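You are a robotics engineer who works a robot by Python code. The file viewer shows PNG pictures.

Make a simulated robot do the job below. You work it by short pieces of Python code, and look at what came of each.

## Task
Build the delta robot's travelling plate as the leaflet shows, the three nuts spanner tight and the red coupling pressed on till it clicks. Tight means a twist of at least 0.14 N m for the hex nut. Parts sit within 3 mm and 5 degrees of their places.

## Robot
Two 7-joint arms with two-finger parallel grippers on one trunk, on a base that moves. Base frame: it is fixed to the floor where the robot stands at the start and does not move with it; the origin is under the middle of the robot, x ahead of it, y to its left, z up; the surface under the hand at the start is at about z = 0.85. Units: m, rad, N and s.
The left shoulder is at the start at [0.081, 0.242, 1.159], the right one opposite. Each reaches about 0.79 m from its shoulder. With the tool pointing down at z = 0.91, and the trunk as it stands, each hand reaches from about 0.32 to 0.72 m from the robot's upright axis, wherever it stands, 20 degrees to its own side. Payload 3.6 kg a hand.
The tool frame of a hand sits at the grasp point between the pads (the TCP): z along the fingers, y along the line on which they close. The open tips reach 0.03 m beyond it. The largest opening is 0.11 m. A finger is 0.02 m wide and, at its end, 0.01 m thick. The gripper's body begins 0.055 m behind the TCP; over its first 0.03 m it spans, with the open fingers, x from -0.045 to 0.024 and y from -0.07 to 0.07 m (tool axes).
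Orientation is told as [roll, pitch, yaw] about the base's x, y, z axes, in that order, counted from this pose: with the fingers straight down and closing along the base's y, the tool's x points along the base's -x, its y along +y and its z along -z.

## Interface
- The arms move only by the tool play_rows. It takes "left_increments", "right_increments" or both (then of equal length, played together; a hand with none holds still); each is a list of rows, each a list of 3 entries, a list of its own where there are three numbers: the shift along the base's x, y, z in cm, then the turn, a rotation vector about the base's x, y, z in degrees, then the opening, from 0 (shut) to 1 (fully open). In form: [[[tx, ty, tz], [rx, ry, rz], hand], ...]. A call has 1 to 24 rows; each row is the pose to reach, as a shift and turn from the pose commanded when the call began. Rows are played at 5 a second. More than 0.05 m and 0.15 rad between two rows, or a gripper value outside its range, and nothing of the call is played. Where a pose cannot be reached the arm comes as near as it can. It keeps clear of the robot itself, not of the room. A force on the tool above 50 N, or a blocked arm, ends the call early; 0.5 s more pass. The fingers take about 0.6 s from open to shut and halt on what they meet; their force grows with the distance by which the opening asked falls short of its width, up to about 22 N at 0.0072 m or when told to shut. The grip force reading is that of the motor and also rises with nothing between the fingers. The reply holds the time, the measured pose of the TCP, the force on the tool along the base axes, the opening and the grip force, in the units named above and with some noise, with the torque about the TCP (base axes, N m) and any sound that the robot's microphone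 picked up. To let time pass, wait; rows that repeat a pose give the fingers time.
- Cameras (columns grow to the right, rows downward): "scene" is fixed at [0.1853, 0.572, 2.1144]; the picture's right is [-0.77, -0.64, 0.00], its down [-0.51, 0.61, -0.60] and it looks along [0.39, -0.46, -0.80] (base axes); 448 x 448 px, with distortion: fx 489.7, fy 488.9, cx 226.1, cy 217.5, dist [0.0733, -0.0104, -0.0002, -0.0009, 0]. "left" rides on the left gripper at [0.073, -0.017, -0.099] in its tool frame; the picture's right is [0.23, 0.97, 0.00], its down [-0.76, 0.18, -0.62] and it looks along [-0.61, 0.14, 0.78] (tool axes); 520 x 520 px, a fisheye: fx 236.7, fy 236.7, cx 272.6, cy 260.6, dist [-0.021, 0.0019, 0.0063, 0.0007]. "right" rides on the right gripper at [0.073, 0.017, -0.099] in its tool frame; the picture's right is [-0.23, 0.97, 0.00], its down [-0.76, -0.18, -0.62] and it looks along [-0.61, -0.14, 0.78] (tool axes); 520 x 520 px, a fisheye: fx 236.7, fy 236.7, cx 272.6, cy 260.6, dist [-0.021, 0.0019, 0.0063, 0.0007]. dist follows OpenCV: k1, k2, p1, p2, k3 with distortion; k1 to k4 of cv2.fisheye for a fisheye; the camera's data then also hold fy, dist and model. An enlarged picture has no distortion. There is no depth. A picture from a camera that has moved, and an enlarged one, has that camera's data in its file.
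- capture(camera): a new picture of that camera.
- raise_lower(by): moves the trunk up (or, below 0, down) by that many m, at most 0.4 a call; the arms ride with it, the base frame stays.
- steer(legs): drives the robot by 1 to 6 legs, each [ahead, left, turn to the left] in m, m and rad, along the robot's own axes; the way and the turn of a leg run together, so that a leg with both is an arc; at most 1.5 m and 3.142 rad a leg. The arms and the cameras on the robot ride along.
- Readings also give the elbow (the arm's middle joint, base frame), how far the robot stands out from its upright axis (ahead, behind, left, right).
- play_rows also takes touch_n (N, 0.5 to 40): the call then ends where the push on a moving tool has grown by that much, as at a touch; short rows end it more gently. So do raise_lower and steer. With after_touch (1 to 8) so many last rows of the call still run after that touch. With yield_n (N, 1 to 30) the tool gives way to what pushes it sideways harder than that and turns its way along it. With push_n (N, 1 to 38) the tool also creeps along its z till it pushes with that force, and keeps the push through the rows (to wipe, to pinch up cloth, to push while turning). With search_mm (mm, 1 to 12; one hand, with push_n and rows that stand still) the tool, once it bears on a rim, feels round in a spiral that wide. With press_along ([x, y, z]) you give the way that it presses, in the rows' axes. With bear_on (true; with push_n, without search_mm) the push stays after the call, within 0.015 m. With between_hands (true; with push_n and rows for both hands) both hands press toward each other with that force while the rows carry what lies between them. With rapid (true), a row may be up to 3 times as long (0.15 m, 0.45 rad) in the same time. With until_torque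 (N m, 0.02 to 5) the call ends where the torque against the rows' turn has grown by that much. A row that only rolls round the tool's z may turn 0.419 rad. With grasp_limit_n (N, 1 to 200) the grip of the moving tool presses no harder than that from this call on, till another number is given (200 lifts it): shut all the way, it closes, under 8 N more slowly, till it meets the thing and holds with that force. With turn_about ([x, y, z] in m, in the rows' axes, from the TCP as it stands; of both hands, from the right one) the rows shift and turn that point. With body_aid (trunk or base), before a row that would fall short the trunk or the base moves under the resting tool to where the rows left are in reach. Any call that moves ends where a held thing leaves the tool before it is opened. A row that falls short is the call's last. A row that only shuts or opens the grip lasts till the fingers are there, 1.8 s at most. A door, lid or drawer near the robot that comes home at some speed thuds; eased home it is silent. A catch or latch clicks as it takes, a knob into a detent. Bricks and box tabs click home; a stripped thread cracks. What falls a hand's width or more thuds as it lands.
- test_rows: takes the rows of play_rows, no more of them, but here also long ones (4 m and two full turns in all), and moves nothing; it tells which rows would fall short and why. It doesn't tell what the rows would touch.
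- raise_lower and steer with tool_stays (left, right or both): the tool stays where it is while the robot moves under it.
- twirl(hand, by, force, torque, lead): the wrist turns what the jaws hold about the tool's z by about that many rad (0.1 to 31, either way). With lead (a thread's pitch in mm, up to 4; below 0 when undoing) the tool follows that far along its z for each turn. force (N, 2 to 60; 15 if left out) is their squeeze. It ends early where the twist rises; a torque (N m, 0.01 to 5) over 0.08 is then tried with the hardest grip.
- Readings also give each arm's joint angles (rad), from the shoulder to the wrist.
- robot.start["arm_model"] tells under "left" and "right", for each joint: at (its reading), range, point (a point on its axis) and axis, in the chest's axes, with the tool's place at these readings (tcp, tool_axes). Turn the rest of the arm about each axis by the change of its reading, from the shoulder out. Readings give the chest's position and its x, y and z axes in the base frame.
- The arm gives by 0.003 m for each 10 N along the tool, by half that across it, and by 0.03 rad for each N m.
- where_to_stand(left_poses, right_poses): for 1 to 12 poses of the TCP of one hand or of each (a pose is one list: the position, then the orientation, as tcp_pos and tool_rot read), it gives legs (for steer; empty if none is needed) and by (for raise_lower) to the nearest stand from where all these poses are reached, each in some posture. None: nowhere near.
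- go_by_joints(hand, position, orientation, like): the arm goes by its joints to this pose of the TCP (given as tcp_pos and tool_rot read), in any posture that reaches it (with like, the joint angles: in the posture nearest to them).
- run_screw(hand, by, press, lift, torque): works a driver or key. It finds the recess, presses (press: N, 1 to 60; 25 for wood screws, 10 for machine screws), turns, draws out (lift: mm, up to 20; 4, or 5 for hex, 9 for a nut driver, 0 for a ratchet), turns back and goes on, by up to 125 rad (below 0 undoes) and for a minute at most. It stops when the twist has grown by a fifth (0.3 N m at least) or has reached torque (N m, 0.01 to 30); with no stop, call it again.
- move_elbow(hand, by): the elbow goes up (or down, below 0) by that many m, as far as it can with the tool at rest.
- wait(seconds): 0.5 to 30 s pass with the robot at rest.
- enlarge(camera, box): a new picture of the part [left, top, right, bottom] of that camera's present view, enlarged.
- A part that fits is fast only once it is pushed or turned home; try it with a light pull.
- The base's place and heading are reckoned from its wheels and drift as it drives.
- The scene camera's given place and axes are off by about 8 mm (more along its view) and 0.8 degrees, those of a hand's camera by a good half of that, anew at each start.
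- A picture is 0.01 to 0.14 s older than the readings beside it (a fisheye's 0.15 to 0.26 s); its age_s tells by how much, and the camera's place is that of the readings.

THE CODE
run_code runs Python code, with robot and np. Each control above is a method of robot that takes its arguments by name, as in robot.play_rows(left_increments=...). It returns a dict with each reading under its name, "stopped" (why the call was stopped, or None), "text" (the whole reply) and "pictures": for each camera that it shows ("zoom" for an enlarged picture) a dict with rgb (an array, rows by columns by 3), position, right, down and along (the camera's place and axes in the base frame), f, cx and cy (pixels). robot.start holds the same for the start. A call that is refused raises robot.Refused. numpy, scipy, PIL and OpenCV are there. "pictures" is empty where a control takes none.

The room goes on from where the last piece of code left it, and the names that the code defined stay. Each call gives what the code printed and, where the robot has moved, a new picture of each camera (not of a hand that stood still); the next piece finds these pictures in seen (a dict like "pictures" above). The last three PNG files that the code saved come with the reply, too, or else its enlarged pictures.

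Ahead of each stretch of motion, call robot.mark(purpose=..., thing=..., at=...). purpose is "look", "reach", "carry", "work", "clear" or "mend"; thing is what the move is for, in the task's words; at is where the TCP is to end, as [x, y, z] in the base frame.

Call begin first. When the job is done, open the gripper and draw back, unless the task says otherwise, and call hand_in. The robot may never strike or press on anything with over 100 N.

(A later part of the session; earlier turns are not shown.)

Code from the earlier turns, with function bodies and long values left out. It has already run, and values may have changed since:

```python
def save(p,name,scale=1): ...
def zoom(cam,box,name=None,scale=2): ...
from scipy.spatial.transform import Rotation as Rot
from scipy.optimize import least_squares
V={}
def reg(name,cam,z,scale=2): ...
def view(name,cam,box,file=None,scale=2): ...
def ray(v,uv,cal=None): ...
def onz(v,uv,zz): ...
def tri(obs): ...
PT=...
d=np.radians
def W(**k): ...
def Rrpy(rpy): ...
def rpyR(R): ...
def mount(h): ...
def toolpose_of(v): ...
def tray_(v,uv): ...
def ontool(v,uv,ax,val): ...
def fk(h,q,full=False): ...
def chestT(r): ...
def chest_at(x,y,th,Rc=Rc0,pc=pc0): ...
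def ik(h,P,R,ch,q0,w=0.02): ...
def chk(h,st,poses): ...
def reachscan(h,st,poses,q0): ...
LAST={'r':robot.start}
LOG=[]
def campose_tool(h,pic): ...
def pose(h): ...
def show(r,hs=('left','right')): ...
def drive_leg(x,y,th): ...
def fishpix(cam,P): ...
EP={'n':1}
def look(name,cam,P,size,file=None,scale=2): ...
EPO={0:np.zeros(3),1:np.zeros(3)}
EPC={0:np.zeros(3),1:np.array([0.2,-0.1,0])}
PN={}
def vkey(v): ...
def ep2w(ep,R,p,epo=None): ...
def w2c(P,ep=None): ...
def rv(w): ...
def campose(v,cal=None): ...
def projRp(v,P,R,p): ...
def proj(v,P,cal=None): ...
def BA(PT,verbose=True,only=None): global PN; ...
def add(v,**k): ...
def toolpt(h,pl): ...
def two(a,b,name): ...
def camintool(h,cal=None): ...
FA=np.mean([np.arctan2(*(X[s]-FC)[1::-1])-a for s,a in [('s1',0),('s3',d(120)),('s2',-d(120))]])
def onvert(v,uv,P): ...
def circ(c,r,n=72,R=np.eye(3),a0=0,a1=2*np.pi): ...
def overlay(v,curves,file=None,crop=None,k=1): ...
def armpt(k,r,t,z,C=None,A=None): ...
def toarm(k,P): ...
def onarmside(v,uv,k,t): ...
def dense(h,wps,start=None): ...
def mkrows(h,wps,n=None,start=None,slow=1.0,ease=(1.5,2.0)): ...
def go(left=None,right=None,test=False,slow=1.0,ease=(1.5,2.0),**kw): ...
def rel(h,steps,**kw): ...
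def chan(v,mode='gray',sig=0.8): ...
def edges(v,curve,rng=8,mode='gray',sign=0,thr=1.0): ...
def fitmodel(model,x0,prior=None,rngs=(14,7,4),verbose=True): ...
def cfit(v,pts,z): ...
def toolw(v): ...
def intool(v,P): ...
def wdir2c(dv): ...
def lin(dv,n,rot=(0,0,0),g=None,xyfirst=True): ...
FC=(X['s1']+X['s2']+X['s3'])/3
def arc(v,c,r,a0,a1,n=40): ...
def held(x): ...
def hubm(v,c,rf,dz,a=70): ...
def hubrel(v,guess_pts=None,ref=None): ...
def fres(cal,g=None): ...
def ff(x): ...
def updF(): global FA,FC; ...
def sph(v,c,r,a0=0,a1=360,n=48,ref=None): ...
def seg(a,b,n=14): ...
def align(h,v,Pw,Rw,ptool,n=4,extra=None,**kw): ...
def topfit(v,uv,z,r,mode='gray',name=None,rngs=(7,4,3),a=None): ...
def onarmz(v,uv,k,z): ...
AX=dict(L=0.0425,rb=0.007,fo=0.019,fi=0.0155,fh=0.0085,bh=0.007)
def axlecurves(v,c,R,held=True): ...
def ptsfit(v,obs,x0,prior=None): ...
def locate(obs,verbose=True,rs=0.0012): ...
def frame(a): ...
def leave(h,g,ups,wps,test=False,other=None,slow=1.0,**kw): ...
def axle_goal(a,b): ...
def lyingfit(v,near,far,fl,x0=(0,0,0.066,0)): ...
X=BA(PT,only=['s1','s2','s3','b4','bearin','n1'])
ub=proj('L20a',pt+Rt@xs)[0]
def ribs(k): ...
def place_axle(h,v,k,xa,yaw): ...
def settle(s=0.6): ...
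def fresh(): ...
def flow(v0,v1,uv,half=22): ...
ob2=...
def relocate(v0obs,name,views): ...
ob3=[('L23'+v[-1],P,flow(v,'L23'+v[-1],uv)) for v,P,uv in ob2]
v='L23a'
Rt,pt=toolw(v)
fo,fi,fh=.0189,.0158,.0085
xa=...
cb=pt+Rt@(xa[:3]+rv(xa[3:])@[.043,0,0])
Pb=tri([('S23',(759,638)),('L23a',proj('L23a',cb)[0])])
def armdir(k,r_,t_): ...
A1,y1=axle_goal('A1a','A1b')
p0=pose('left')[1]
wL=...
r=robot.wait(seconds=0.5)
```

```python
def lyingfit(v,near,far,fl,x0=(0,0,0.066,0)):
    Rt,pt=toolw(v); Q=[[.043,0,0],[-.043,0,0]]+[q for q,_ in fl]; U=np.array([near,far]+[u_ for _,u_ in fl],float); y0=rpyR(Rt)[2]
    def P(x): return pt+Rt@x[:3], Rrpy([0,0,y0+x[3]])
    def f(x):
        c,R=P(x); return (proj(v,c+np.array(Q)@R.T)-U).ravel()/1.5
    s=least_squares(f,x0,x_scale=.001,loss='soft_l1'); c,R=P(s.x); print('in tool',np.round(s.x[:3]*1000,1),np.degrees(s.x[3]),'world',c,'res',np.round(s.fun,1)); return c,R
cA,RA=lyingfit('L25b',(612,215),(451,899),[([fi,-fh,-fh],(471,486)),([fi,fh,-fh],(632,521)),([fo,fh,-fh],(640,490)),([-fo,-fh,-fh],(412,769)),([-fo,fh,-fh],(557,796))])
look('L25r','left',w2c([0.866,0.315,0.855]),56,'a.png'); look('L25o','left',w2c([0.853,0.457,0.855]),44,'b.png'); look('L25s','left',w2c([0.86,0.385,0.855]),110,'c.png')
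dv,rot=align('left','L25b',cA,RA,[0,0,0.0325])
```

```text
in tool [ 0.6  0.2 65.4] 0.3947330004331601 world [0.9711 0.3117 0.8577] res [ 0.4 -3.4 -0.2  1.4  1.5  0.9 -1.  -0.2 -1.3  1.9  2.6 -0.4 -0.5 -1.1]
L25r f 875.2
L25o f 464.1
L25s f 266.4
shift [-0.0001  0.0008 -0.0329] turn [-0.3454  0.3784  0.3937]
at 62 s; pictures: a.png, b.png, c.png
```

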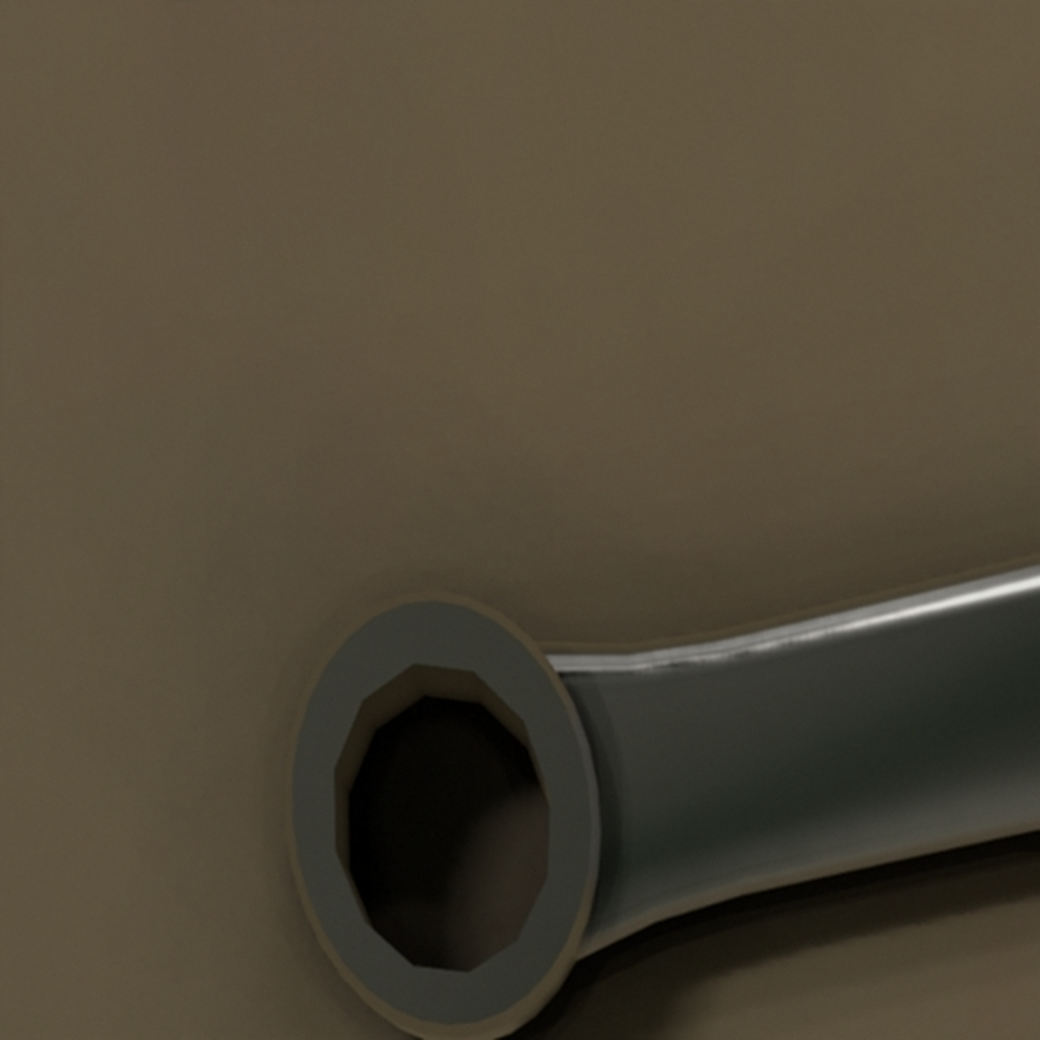

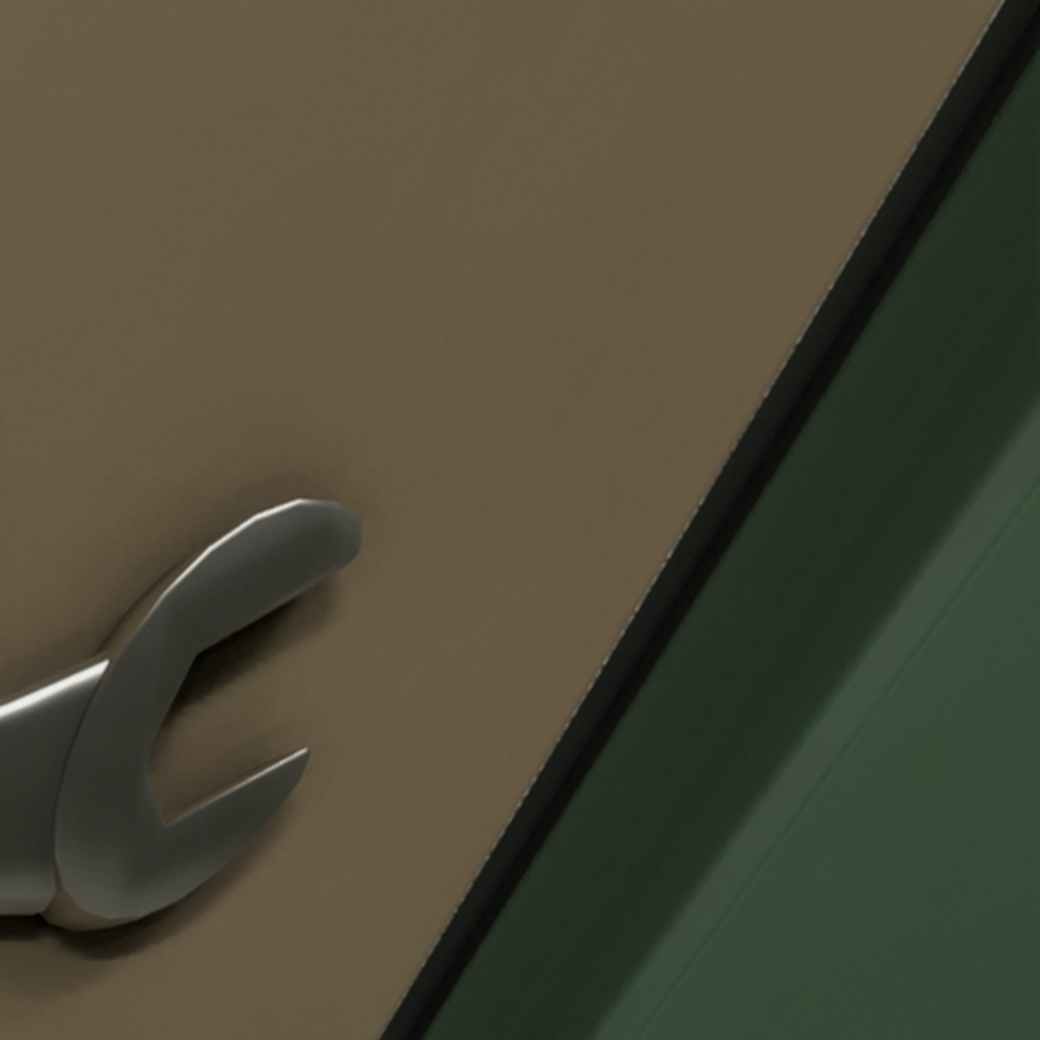

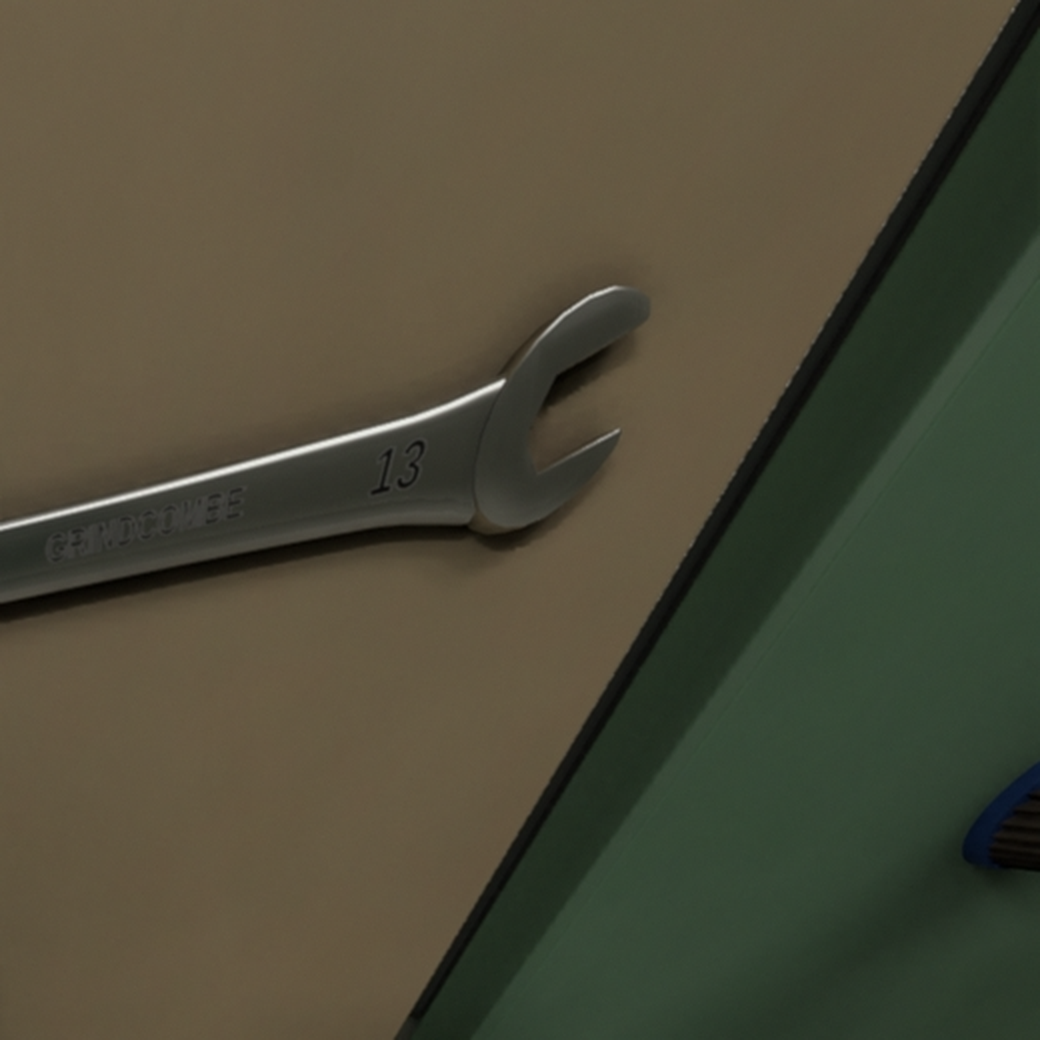

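```python
rot[:2]*=0.5
r=rel('left',lin(dv,4,rot)+[(dv,rot,None),(dv,rot,0.0)])
assert 0.0125<r['left_finger_gap']<0.0145
G1=w2c(armpt(1,0.066,0,0.915)); yg=np.degrees(FA-EPO[2][2])-90; p0=pose('left')[1]; print(G1,yg)
wL=[([p0[0],p0[1],0.925],[0,0,-17],None),([0.84,0.30,0.99],[0,0,-35],None),([0.70,0.15,1.025],[0,0,-70],None),([G1[0]+0.003,G1[1]+0.03,1.012],[0,0,yg],None),([G1[0],G1[1],0.978],[0,0,yg],None)]
go(left=wL,test=True)
robot.mark(purpose='carry',thing='ball axle',at=[G1[0],G1[1],0.949])
r=go(left=wL)
def rest(hs=()): 
    r=robot.wait(seconds=0.5); show(r,hs); return r
rest(('left',))
look('L26a','left',toolpt('left',[0,0.0,0.045]),180,'a.png'); look('L26f','left',w2c([FC[0],FC[1],0.925]),150,'b.png'); look('S26','scene',[FC[0]+0.03,FC[1],0.93],60,'c.png')
```

```text
t 63.3 stopped: None
left [0.967, 0.3255, 0.8915] [  0.06   0.   -17.36] F [-1.3, -0.1, 0.6] T [-0.05, -0.03, -0.02] gap 0.0135 22.0 q [1.642, 1.211, -1.717, 1.11, 2.126, -1.604, 0.73]
  > left joints allow a turn about the tool's z of: [3.84, -2.269]
[ 0.6496 -0.0333  0.915 ] -91.96260008532703
17 every row is in reach
t 67.3 stopped: None
left [0.6506, -0.0324, 0.9758] [  0.11  -0.11 -91.73] F [-0.8, 0.2, -1.9] T [0.01, 0.0, -0.04] gap 0.0135 22.1 q [1.801, 0.541, -1.616, 1.866, 2.21, -1.871, 0.983]
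  > left joints allow a turn about the tool's z of: [4.538, -2.618]
t 67.8 stopped: None
left [0.6506, -0.0323, 0.9757] [  0.11  -0.11 -91.73] F [-0.1, -0.5, -0.8] T [-0.01, 0.0, 0.01] gap 0.0135 22.5 q [1.801, 0.541, -1.616, 1.866, 2.21, -1.871, 0.983]
L26a f 565.4
L26f f 552.8
S26 f 3656.5
at 68 s; pictures: scene, left, a.png, b.png, c.png
```

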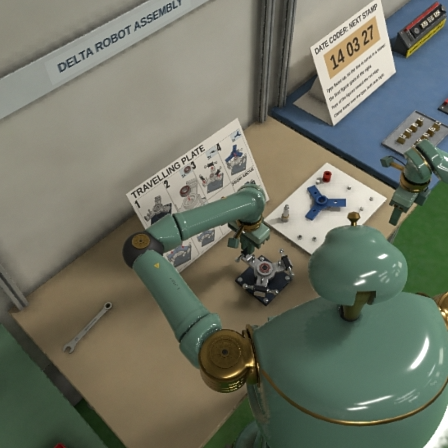

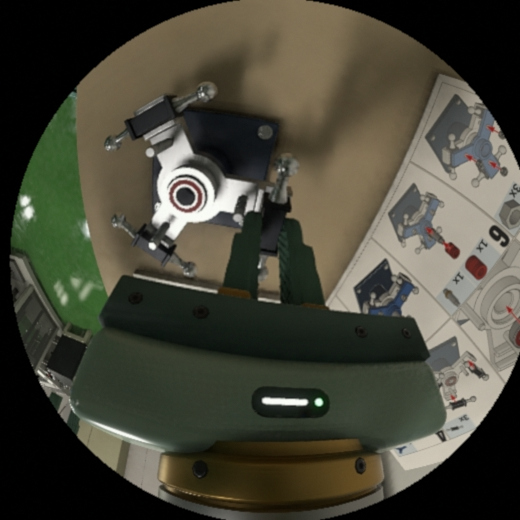

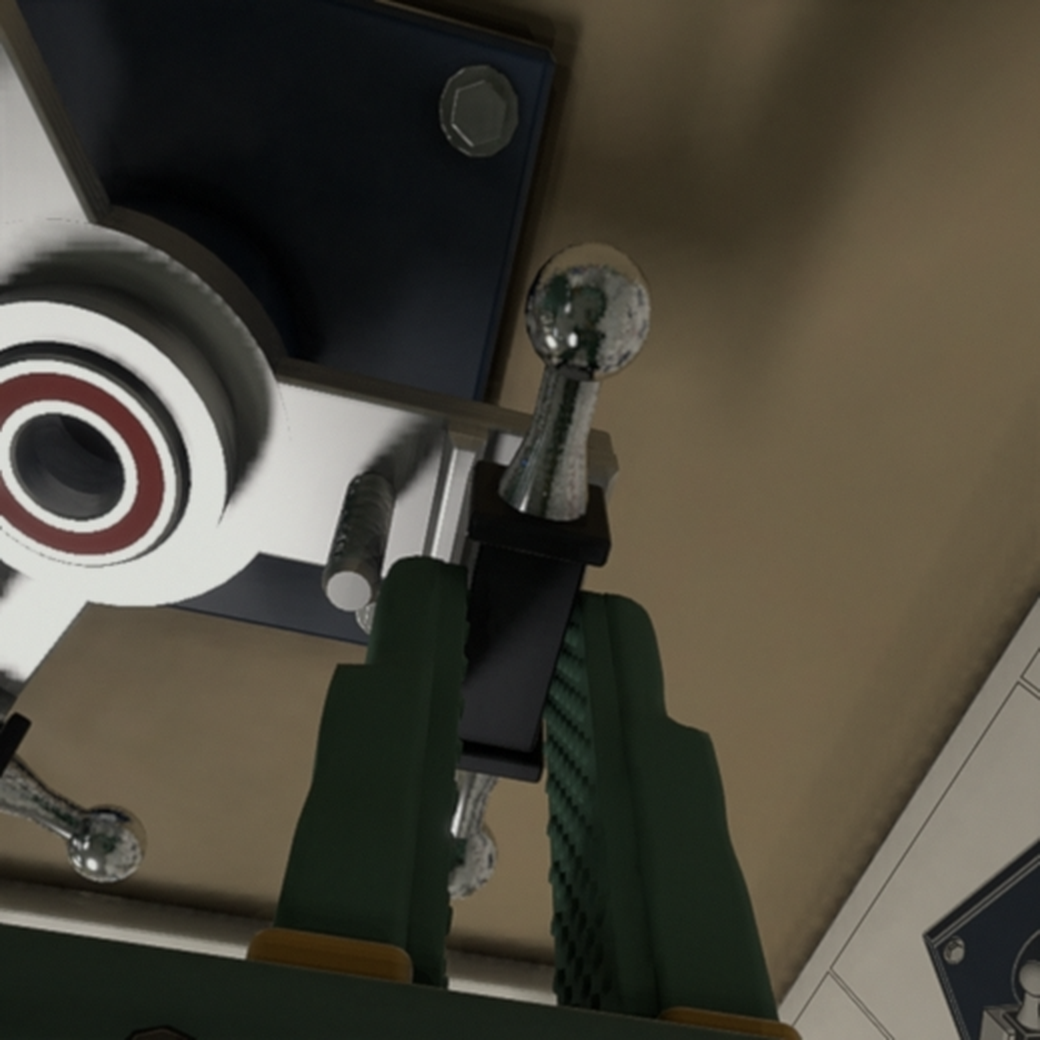

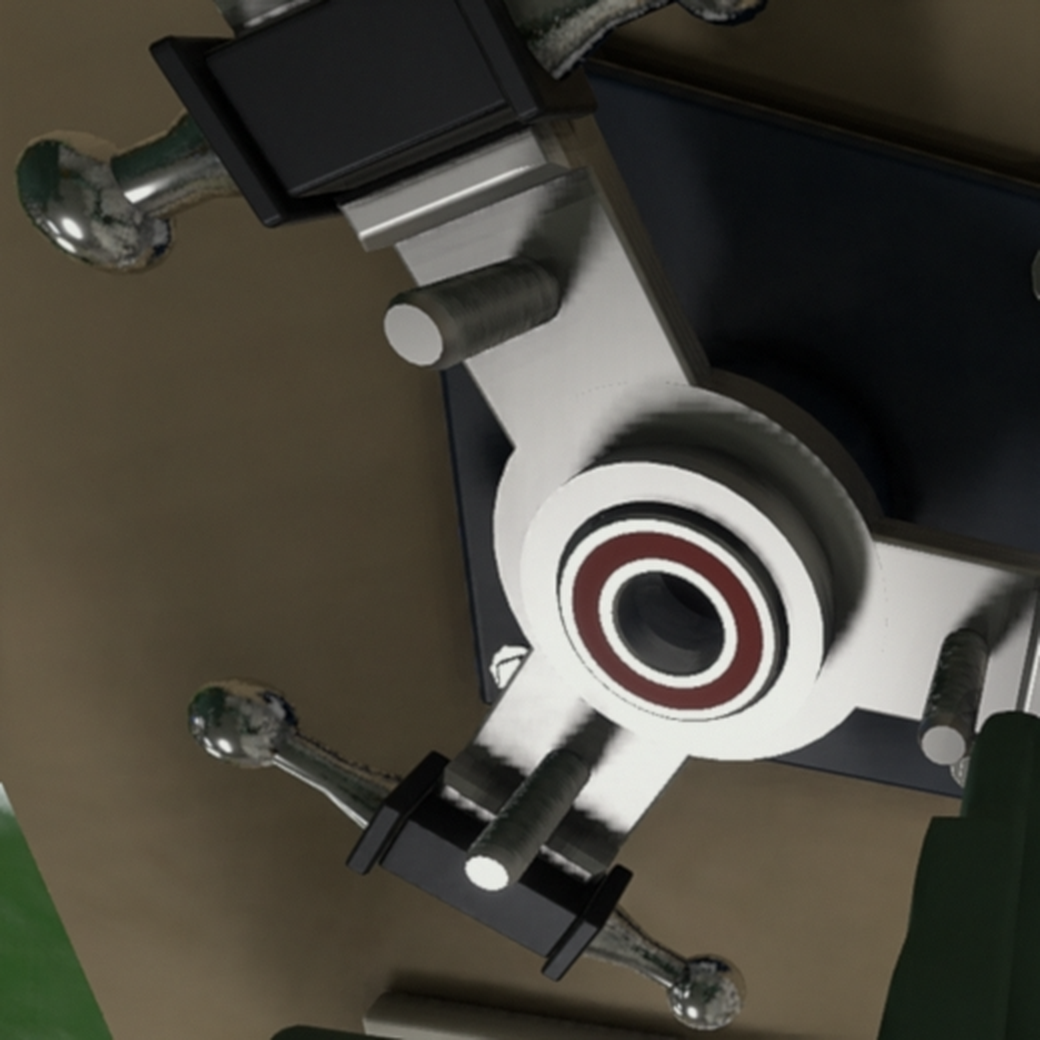

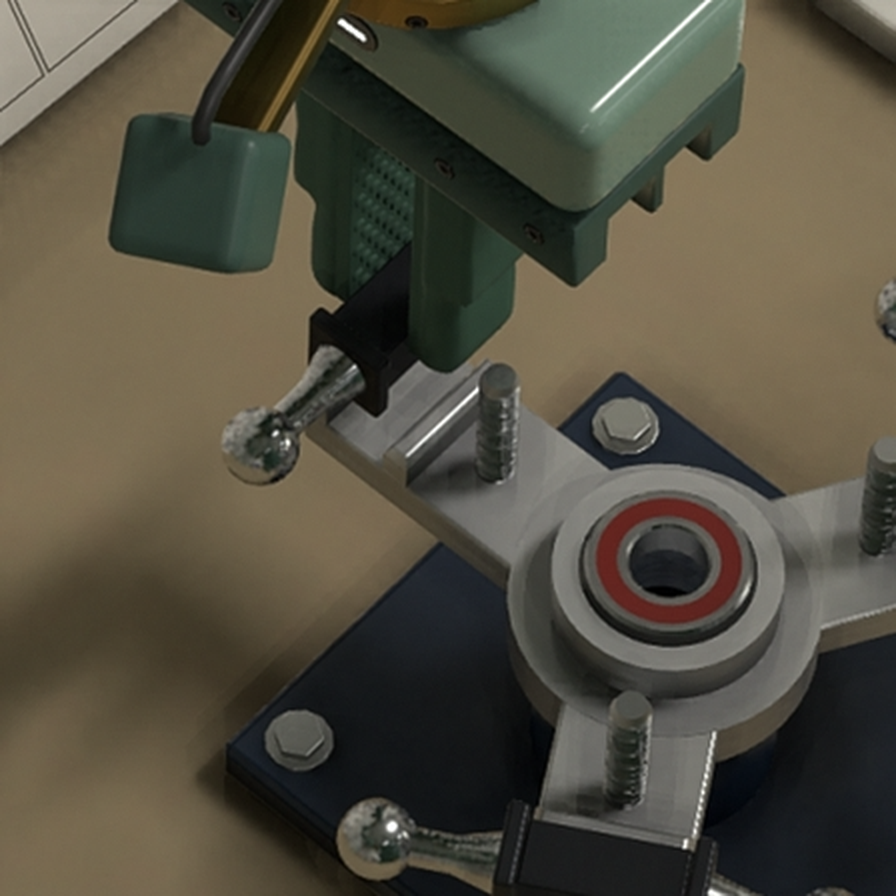

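```python
v='L26f'
add(v,s3=topfit(v,(413,334),0.941,0.003,rngs=(4,3)),s1=topfit(v,(942,745),0.941,0.003,rngs=(4,3)),s2=topfit(v,(487,871),0.941,0.003,rngs=(4,3)),bearin=topfit(v,(668,622),0.9222,0.0138,'logred')); add('L26a',b4=(479,114))
X=BA(PT,verbose=False); updF(); print(PN[vkey(v)],[(n,np.round(proj(v,X[n])[0]-dict(PT[n])[v],1)) for n in ('s1','s2','s3','bearin')])
Rt,pt=toolw('L26a')
xs=fitmodel(lambda x:[('L26a',sph('L26a',pt+Rt@x,0.007,-140,140,ref=Rt[:,0]),'gray',0)],[0.043,0,0.0325],prior=lambda x:(x[2:]-0.0325)/0.001,rngs=(12,6,3)); ub=proj('L26a',pt+Rt@xs)[0]; print(ub)
xa=ptsfit('L26a',[([.043,0,0],ub),([fi,-fh,-fh],(468,540)),([fi,fh,-fh],(605,567)),([fo,fh,-fh],(611,541)),([-fo,fh,-fh],(540,782)),([fo,-fh,fh],(475,460)),([fo,fh,fh],(602,486))],[0,0,0.032,0,0,0],prior=lambda x:x[3:]/[0.005,0.005,0.005])
print(toarm(1,pt+Rt@xa[:3]),np.degrees(rpyR(Rt)),np.degrees(FA)-90)
cb=pt+Rt@(xa[:3]+rv(xa[3:])@[.043,0,0]); print(proj('S26',cb),proj('S26',X['s1']),toarm(1,cb))
overlay('L26a',axlecurves('L26a',pt+Rt@xa[:3],Rt@rv(xa[3:]))+ribs(1),'a.png',crop=(280,220,700,920),k=2)
```

```text
fit [0.559  0.0032 0.003 ] n [36] med res 0.02
fit [ 0.6215 -0.0383  0.003 ] n [36] med res 0.18
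fit [ 0.5543 -0.0718  0.0031] n [36] med res 0.15
fit [ 0.5784 -0.0355  0.0135] n [36] med res 0.19
[ 0.5781 -0.0378  0.9412] -3.2957192499238865
[-0.0002 -0.0015 -0.0009  0.0002  0.0002  0.0005] [('s1', array([ 0.3, -0.1])), ('s2', array([ 0.5, -0.2])), ('s3', array([-0.2,  0.8])), ('bearin', array([-0.1, -0.1]))]
fit [0.0413 0.0011 0.043 ] n [47] med res 0.51
[590.1832 306.2281]
in tool [ 1.31 -0.21 31.29] [ 0.18  0.07 -0.26] res [-0.1 -0.8  0.7 -0.9 -0.8 -0.7 -0.3  1.6 -0.5  0.3  1.3  0.2 -0.4  0.5  0.6  0.2 -0.9]
[0.0654 0.0011 0.9444] [  0.0541   0.0159 -93.0142] -93.29571924992389
[[256.6708 449.1076]] [[498.7902 378.4818]] [0.065  0.0441 0.9444]
at 68 s; pictures: a.png
```

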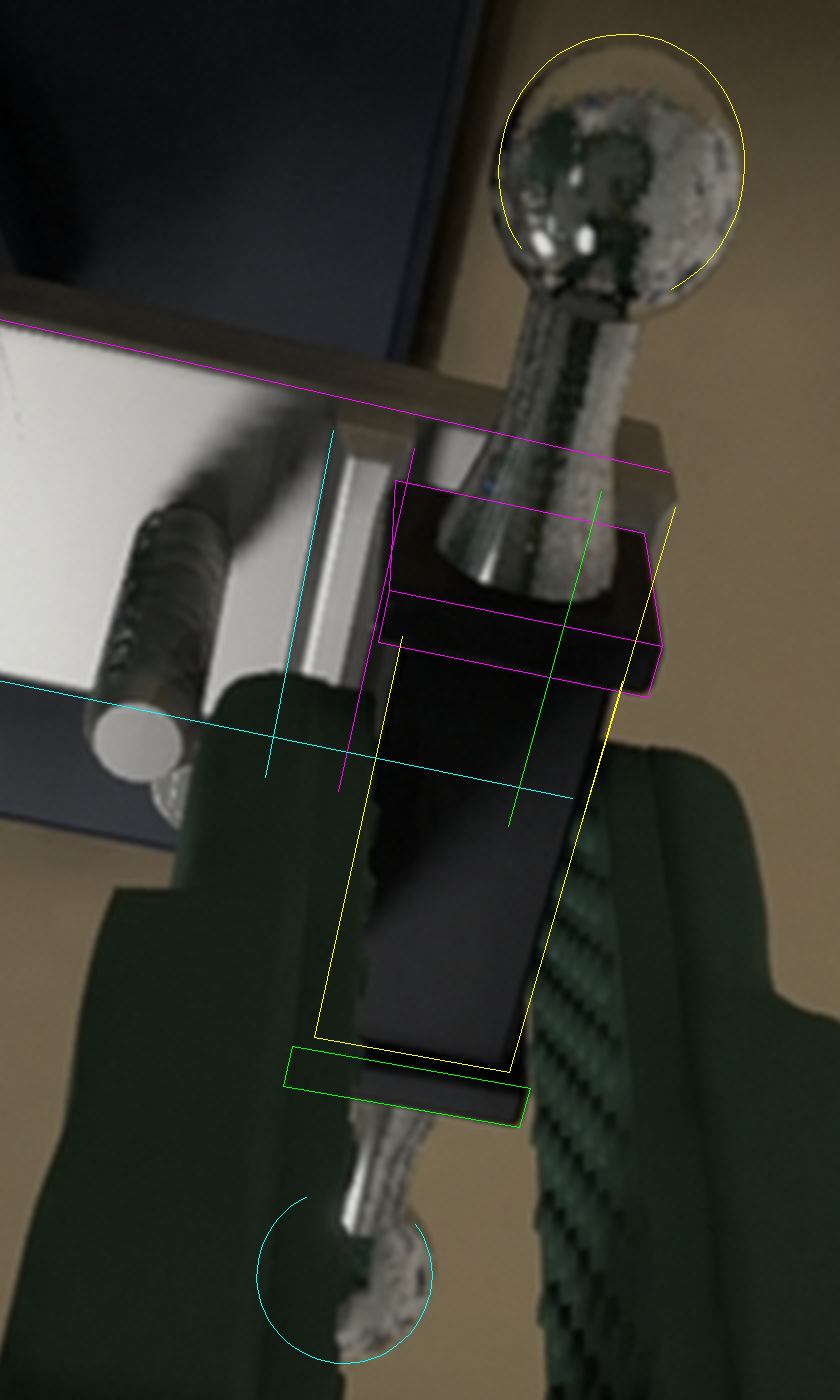

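```python
xa=ptsfit('L26a',[([.043,0,0],(588,312)),([fi,-fh,-fh],(468,540)),([fi,fh,-fh],(605,567)),([fo,fh,-fh],(611,541)),([-fo,fh,-fh],(540,782)),([fo,-fh,fh],(475,460)),([fo,fh,fh],(602,486))],[0,0,0.032,0,0,0],prior=lambda x:x[3:]/[0.005,0.005,0.003])
cb=pt+Rt@(xa[:3]+rv(xa[3:])@[.043,0,0]); print(toarm(1,pt+Rt@xa[:3]),proj('S26',cb),toarm(1,tri([('S26',(261,446)),('L26a',(588,312))])))
```

```text
in tool [ 0.62 -0.07 32.58] [ 0.21  0.05 -0.19] res [ 1.1 -2.4  1.1 -0.5 -1.3 -0.4 -0.9  2.1 -0.8 -0.7  1.6  1.  -0.9  1.3  0.7  0.2 -1.1]
[0.0655 0.0004 0.9431] [[258.2728 449.8562]] [0.0648 0.0432 0.9446]
at 68 s; pictures: none, as the robot has not moved
```

```python
xa[0]-=0.0001; xa[1]-=0.0001; xa[2]-=0.0008
r=place_axle('left','L26a',1,xa,np.degrees(FA)-90)
look('L27f','left',w2c([FC[0],FC[1],0.925]),150); look('L27a','left',toolpt('left',[0,0.0,0.035]),180,'a.png'); look('S27','scene',[FC[0]+0.03,FC[1],0.93],60,'b.png')
```

```text
shift [ 0.0006 -0.0003 -0.0281] turn [ 0.      0.     -0.2815]
t 70.2 stopped: None
left [0.6507, -0.0328, 0.9478] [  0.     0.   -91.73] F [0.5, 1.1, 2.6] T [0.05, -0.01, -0.02] gap 0.0135 21.9 q [1.738, 0.538, -1.628, 1.857, 2.129, -1.834, 0.962]
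  > left joints allow a turn about the tool's z of: [4.538, -2.618]
L27f f 523.8
L27a f 573.7
S27 f 3656.5
at 70 s; pictures: scene, left, a.png, b.png
```

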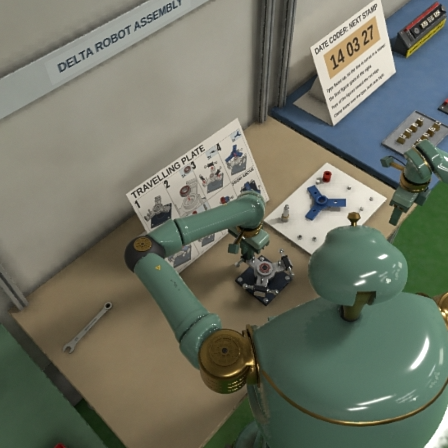

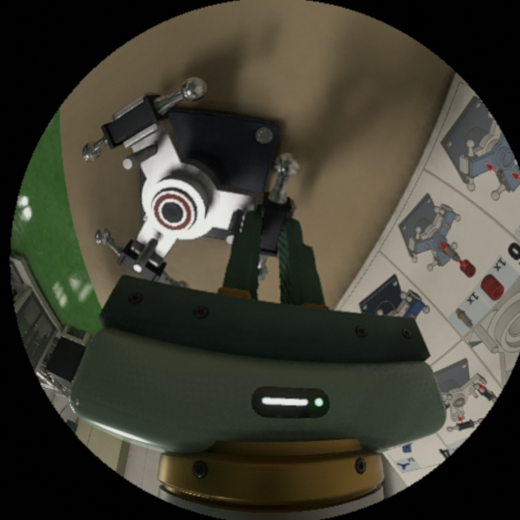

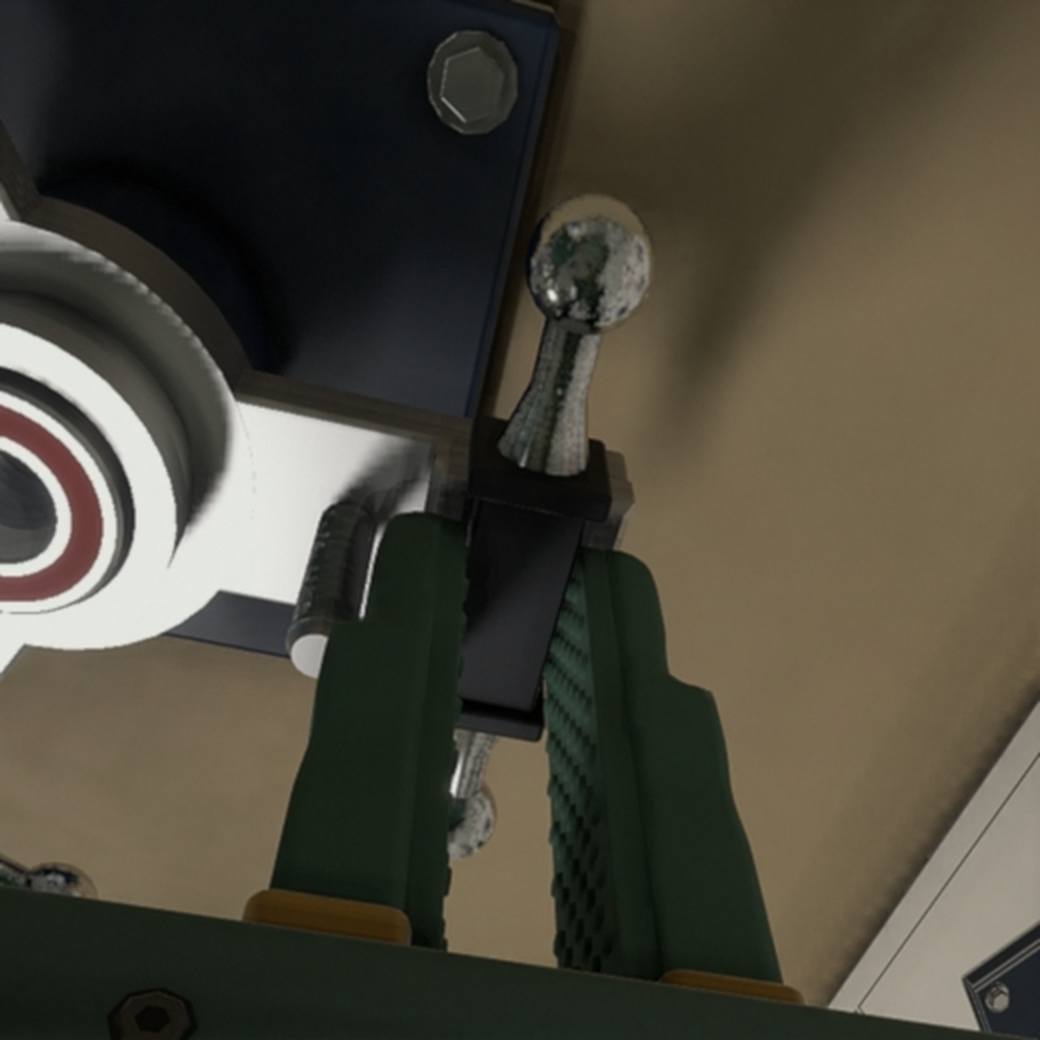

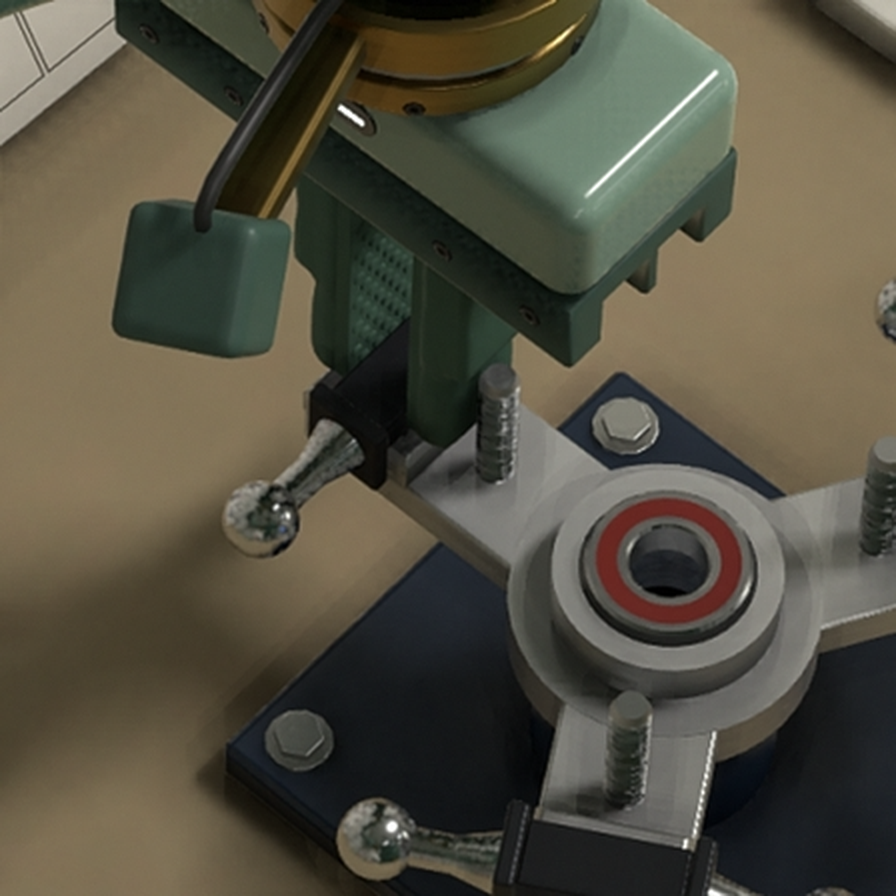

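```python
add('L25b',A1b=(612,215),A1a=(451,899)); add('L25r',ring=(442,817)); add('L18s',ring=(296,833)); add('L18a',A2b=(593,183),A2a=(432,871))
add('L25o',j1=(196,653),j2=(164,826),j3=(310,748)); add('L25s',j1=(555,375),j2=(537,476),j3=(622,428)); add('L18s',j1=(850,858),j2=(818,902),j3=(875,897))
view('Ssp','scene',[58,325,92,359],'a.png'); view('Ssr','scene',[92,290,126,324],'b.png')
```

```text
at 70 s; pictures: a.png, b.png
```

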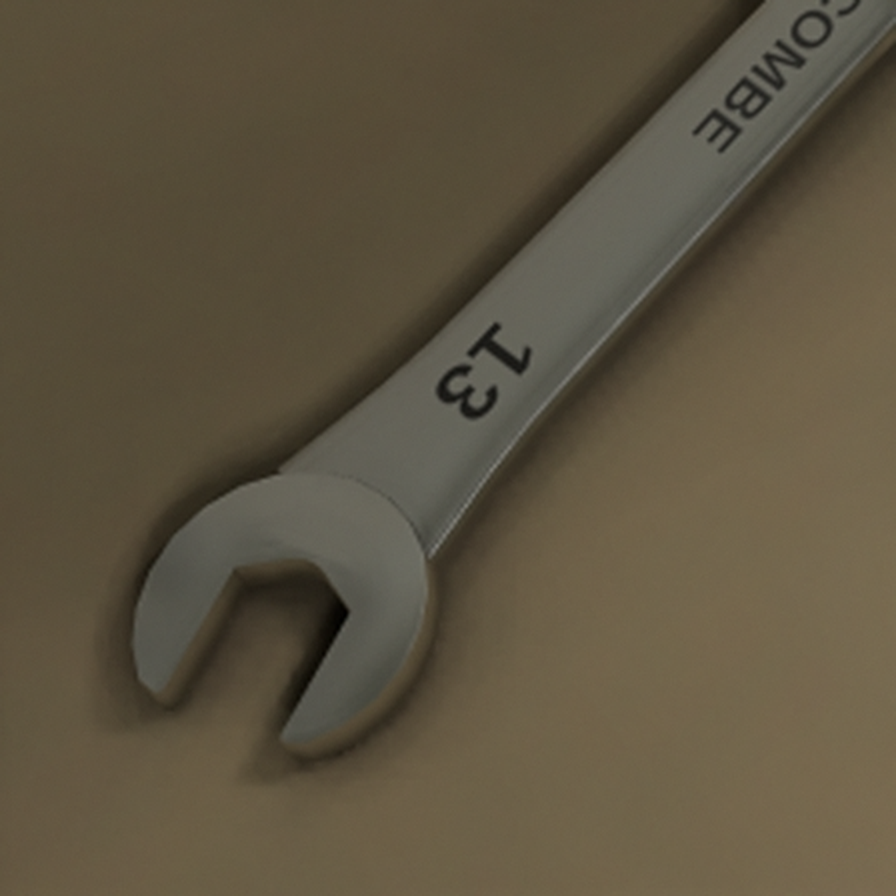

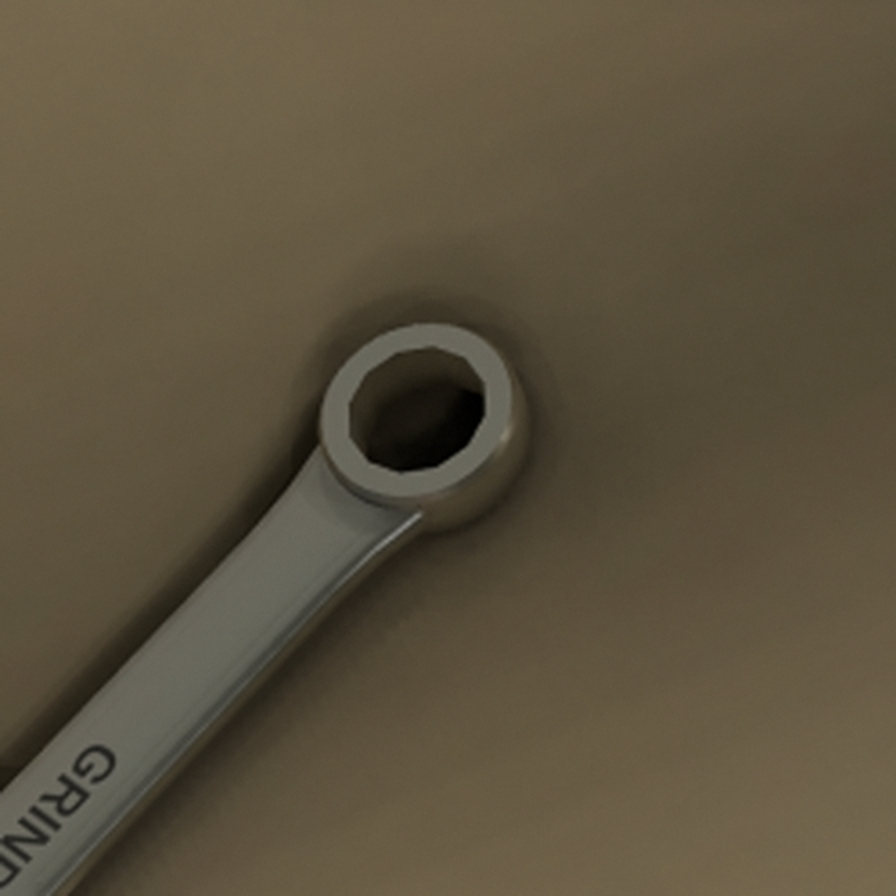

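```python
add('Ssp',j1=(349,611),j2=(235,570),j3=(157,695)); add('Ssr',ring=(417,409)); PT['ring']=[o for o in PT['ring'] if o[0] not in('Sl',)]
X=BA(PT,only=['j1','j2','j3','ring','A1a','A1b','A2a','A2b'])
zj=X['j2'][2]; J=[onz('Ssp',uv,zj) for uv in [(235,570),(157,695),(349,611),(280,737),(308,560)]]
uj=(J[1]-J[0])/np.linalg.norm(J[1]-J[0]); wj=np.cross([0,0,1],uj); print('jaw',[(round((p-J[0])@uj,4),round((p-J[0])@wj,4)) for p in J],np.degrees(np.arctan2(uj[1],uj[0])))
print('head',[(round((onz('Ssp',uv,zj)-J[0])@uj,4),round((onz('Ssp',uv,zj)-J[0])@wj,4)) for uv in [(150,580),(200,505),(300,473),(380,495),(428,570),(400,680),(300,748)]])
print('ring corners',cfit('L25r',[(414,662),(475,671),(524,721),(549,803),(547,879),(517,943),(470,971),(414,965),(364,919),(335,848),(335,768),(364,699)],X['ring'][2]),cfit('L25r',[(292,800),(430,595),(598,820),(350,980)],X['ring'][2]))
print('shank',[onz('L25s',uv,0.854) for uv in [(0,520),(0,603),(330,437),(330,530)]])
```

```text
Traceback (most recent call last):
  File "code18", line 28, in BA
    names=[n for n in PT if len(PT[n])>1]; X0=np.array([tri(PT[n]) for n in names]); cams=['scene','left','right']
                                                        ~~~^^^^^^^
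  File "code6", line 30, in tri
    p,d=ray(v,uv); M=np.eye(3)-np.outer(d,d); A+=M; b+=M@p
        ~~~^^^^^^
  File "code6", line 22, in ray
    d=V[v]; z=d['z']; R,p=campose(v,cal); u=(np.array(uv,float)+0.5)/d['s']-0.5
                          ~~~~~~~^^^^^^^
  File "code18", line 19, in campose
    return ep2w(d_['ep'],R,p,epo)
                ~~^^^^^^
KeyError: 'ep'
at 70 s; pictures: none, as the robot has not moved
```

```python
for v in V: V[v].setdefault('ep',0); V[v].setdefault('t',0.0)
X=BA(PT,verbose=False)
for n in ['j1','j2','j3','ring','A1a','A1b']: print(n,X[n],[(v,np.round(proj(v,X[n])[0]-uv,1).tolist()) for v,uv in PT[n]])
zj=X['j2'][2]; J=[onz('Ssp',uv,zj) for uv in [(235,570),(157,695),(349,611),(280,737),(308,560)]]
uj=(J[1]-J[0])/np.linalg.norm(J[1]-J[0]); wj=np.cross([0,0,1],uj); f4=lambda p:np.round([(p-J[0])@uj*1000,(p-J[0])@wj*1000],1).tolist()
print('jaw',[f4(p) for p in J],np.degrees(np.arctan2(uj[1],uj[0])))
print('head',[f4(onz('Ssp',uv,zj)) for uv in [(150,580),(200,505),(300,473),(380,495),(428,570),(400,680),(300,748)]])
print('ring corners',cfit('L25r',[(414,662),(475,671),(524,721),(549,803),(547,879),(517,943),(470,971),(414,965),(364,919),(335,848),(335,768),(364,699)],X['ring'][2]),cfit('L25r',[(292,800),(430,595),(598,820),(350,980)],X['ring'][2]))
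print('shank',[onz('L25s',uv,0.854) for uv in [(0,520),(0,603),(330,437),(330,530)]])
```

```text
j1 [0.8514 0.4524 0.8538] [('L25o', [-0.7, 1.1]), ('L25s', [0.4, 0.4]), ('L18s', [8.1, -9.8]), ('Ssp', [0.1, 0.2])]
j2 [0.8641 0.4569 0.8536] [('L25o', [-0.3, -1.3]), ('L25s', [0.3, -2.7]), ('L18s', [-7.0, 6.8]), ('Ssp', [-1.0, -0.4])]
j3 [0.8597 0.4704 0.8536] [('L25o', [0.7, -0.2]), ('L25s', [-0.3, 1.1]), ('L18s', [-0.2, 0.4]), ('Ssp', [0.6, 0.1])]
ring [0.8678 0.3079 0.8581] [('R2', [2.3, 2.3]), ('L17a', [-1.1, 0.5]), ('L25r', [-0.2, -0.1]), ('L18s', [-0.3, 0.1]), ('Ssr', [-0.9, 0.5])]
A1a [1.0092 0.2968 0.858 ] [('Sl', [1.3, 0.0]), ('R2', [-1.2, -0.1]), ('L17a', [1.3, -0.4]), ('L25b', [-0.4, -0.2])]
A1b [0.9286 0.3237 0.8581] [('Sl', [1.9, -0.0]), ('R2', [0.1, -1.6]), ('L17a', [-0.3, 0.3]), ('L25b', [0.6, 0.4])]
jaw [[0.0, 0.0], [14.2, 0.0], [-0.6, 13.2], [13.3, 14.1], [-3.7, 6.3]] 107.5036351384969
head [[4.1, -7.5], [-4.6, -7.2], [-11.3, 0.4], [-12.4, 9.4], [-7.3, 18.3], [3.7, 22.1], [13.6, 16.6]]
ring corners (array([0.8681, 0.3079, 0.8581]), np.float64(0.00748400357255189)) (array([0.8683, 0.308 , 0.8581]), np.float64(0.010446942725860697))
shank [array([0.8595, 0.3447, 0.854 ]), array([0.8722, 0.3449, 0.854 ]), array([0.8549, 0.4113, 0.854 ]), array([0.8681, 0.4164, 0.854 ])]
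at 70 s; pictures: none, as the robot has not moved
```

```python
qL=np.array(LAST['r']['left_joint angles']); qR=np.array([2.075, 1.119, -1.609, 2.033, -2.075, 2.161, -0.539])
for st in [(0.2,0.0,-10),(0.21,0.03,-12),(0.2,0.03,-18)]:
    print(st)
    for o in reachscan('left',st,[[0.7,0.3,1.05,0,0,-85],[0.862,0.385,0.881,0,0,-84],[0.7,0.2,1.05,0,0,-40],[0.62,-0.11,0.96,0,0,-30],[0.69,-0.04,0.96,0,0,0],[0.62,0.04,0.96,0,0,35]],qL): print('  L',o[:2])
    for o in reachscan('right',st,[[0.602,-0.375,0.905,0,0,-149],[0.578,-0.038,0.96,0,0,-123],[0.559,0.0,0.96,0,0,-63],[0.555,-0.074,0.96,0,0,-123],[0.5,-0.26,0.89,0,0,-90],[0.647,-0.477,0.905,0,0,-100]],qR): print('  R',o[:2])
```

```text
(0.2, 0.0, -10)
  L (0.0, [1.89, 1.27, -1.48, 1.91, 2.48, -2.22, 0.13])
  L (0.0, [1.49, 0.86, -1.38, 0.85, 1.99, -1.76, -0.77])
  L (0.0, [1.98, 1.02, -1.6, 1.94, 2.46, -2.09, 1.11])
  L (0.0, [1.83, 0.12, -1.7, 1.66, 2.19, -1.74, 1.72])
  L (0.0, [1.88, 0.32, -1.77, 1.63, 2.2, -1.69, 1.98])
  L (0.0, [2.04, 0.56, -1.93, 2.09, 2.14, -1.52, 2.7])
  R (0.2, [1.67, 1.06, -1.69, 1.93, -2.18, 1.7, -0.36])
  R (0.0, [1.74, 0.15, -1.59, 1.87, -2.18, 1.88, -0.05])
  R (0.0, [1.84, 0.03, -1.68, 1.85, -2.04, 1.73, -0.94])
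  R (0.1, [1.75, 0.28, -1.6, 2.04, -2.18, 1.87, -0.01])
  R (0.1, [1.75, 0.95, -1.9, 2.39, -2.29, 1.61, -0.76])
  R (0.0, [1.85, 1.04, -1.92, 1.54, -1.97, 1.57, -1.55])
(0.21, 0.03, -12)
  L (0.0, [1.92, 1.28, -1.5, 2.0, 2.5, -2.21, 0.24])
  L (0.1, [1.49, 0.96, -1.43, 1.06, 2.01, -1.73, -0.63])
  L (0.2, [2.0, 1.02, -1.62, 2.0, 2.46, -2.06, 1.19])
  L (0.0, [1.84, 0.06, -1.71, 1.62, 2.2, -1.73, 1.75])
  L (0.0, [1.89, 0.28, -1.79, 1.62, 2.21, -1.67, 2.03])
  L (0.0, [2.06, 0.5, -1.94, 2.09, 2.14, -1.49, 2.77])
  R (0.2, [1.68, 1.08, -1.69, 1.89, -2.17, 1.69, -0.44])
  R (0.0, [1.74, 0.21, -1.6, 1.94, -2.18, 1.88, -0.07])
  R (0.0, [1.85, 0.09, -1.68, 1.93, -2.04, 1.73, -0.95])
  R (0.0, [1.75, 0.34, -1.61, 2.1, -2.17, 1.87, -0.04])
  R (0.1, [1.76, 1.02, -1.91, 2.39, -2.28, 1.6, -0.86])
  R (0.1, [1.84, 1.02, -1.92, 1.46, -1.95, 1.57, -1.64])
(0.2, 0.03, -18)
  L (0.0, [1.94, 1.45, -1.5, 2.04, 2.52, -2.25, 0.25])
  L (0.2, [1.55, 1.13, -1.57, 1.12, 2.07, -1.65, -0.66])
  L (0.0, [2.06, 1.18, -1.66, 2.06, 2.48, -2.08, 1.21])
  L (0.0, [1.87, 0.21, -1.74, 1.71, 2.19, -1.7, 1.79])
  L (0.0, [1.92, 0.43, -1.82, 1.72, 2.2, -1.65, 2.06])
  L (0.0, [2.08, 0.65, -1.98, 2.17, 2.12, -1.49, 2.81])
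  R (0.0, [1.68, 0.87, -1.69, 1.74, -2.16, 1.7, -0.5])
  R (0.0, [1.75, 0.08, -1.6, 1.79, -2.16, 1.87, -0.19])
  R (0.0, [1.85, -0.03, -1.68, 1.78, -2.02, 1.73, -1.08])
  R (0.1, [1.76, 0.21, -1.61, 1.95, -2.16, 1.86, -0.15])
  R (0.1, [1.76, 0.84, -1.88, 2.26, -2.23, 1.59, -0.92])
  R (0.1, [1.8, 0.79, -1.89, 1.28, -1.91, 1.57, -1.71])
at 70 s; pictures: none, as the robot has not moved
```

```python
p0=pose('left')[1]
wL=[([p0[0],p0[1]+0.004,1.005],[0,0,-91.7],0.165),([0.65,0.08,1.035],[0,0,-72],0.25),([0.648,0.207,1.03],[0,0,-49],0.28)]
robot.mark(purpose='clear',thing='ball axle',at=[0.648,0.207,1.03])
r=leave('left',0.165,[0.004,0.014,0.032],wL)
LAST['r']['robot x, y, heading']=np.mean([x['robot x, y, heading'] for x in LOG[-6:]],0).tolist(); print(LAST['r']['robot x, y, heading'])
S3=w2c([0.205,0.03,0]); leg=drive_leg(S3[0],S3[1],d(-14)-EPO[2][2]-d(0.8)); print(leg)
robot.mark(purpose='reach',thing='blue plate',at=[0.602,-0.375,0.905])
r=robot.steer(legs=[leg]); show(r); print(r['robot x, y, heading'])
EP['n']=3; EPC[3]=np.array([S3[0],S3[1],0]); Rz_=Rot.from_euler('z',EPO[2][2]).as_matrix(); EPO[3]=EPO[2].copy(); EPO[3][:2]+=(Rz_@(EPC[3]-EPC[2])-(EPC[3]-EPC[2]))[:2]
rest()
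look('R28p','right',w2c(X['hubtop']),110,'a.png'); look('L28f','left',w2c([FC[0],FC[1],0.925]),90,'b.png'); look('R28n','right',w2c(X['n2']),90,'c.png')
```

```text
t 74.3 stopped: None
left [0.6499, 0.2065, 1.0282] [ -0.11  -0.06 -49.5 ] F [-0.1, 0.1, 0.4] T [0.02, -0.01, 0.02] gap 0.0304 0.1 q [2.189, 1.363, -1.782, 2.498, 2.468, -2.0, 1.593]
  > left joints allow a turn about the tool's z of: [4.712, -1.396]
[0.222, 0.16989999999999997, -0.6573333333333333]
[0.04924831740462583, -0.13267645182079432, 0.42073175201251367]
t 76.2 stopped: None
left [0.5864, 0.232, 1.0277] [ -0.06  -0.17 -26.18] F [-0.3, -0.2, -0.9] T [0.01, 0.01, 0.02] gap 0.0304 0.0 q [2.189, 1.365, -1.782, 2.499, 2.466, -2.0, 1.593]
right [0.5445, -0.3702, 1.0768] [   0.06   -0.06 -153.55] F [0.3, 0.0, 0.1] T [0.02, -0.02, -0.02] gap 0.0549 0.0 q [2.077, 1.119, -1.609, 2.033, -2.075, 2.162, -0.539]
[0.2072, 0.0263, -0.254]
t 76.7 stopped: None
R28p f 607.0
L28f f 556.7
R28n f 750.9
at 77 s; pictures: scene, right, left, a.png, b.png, c.png
```

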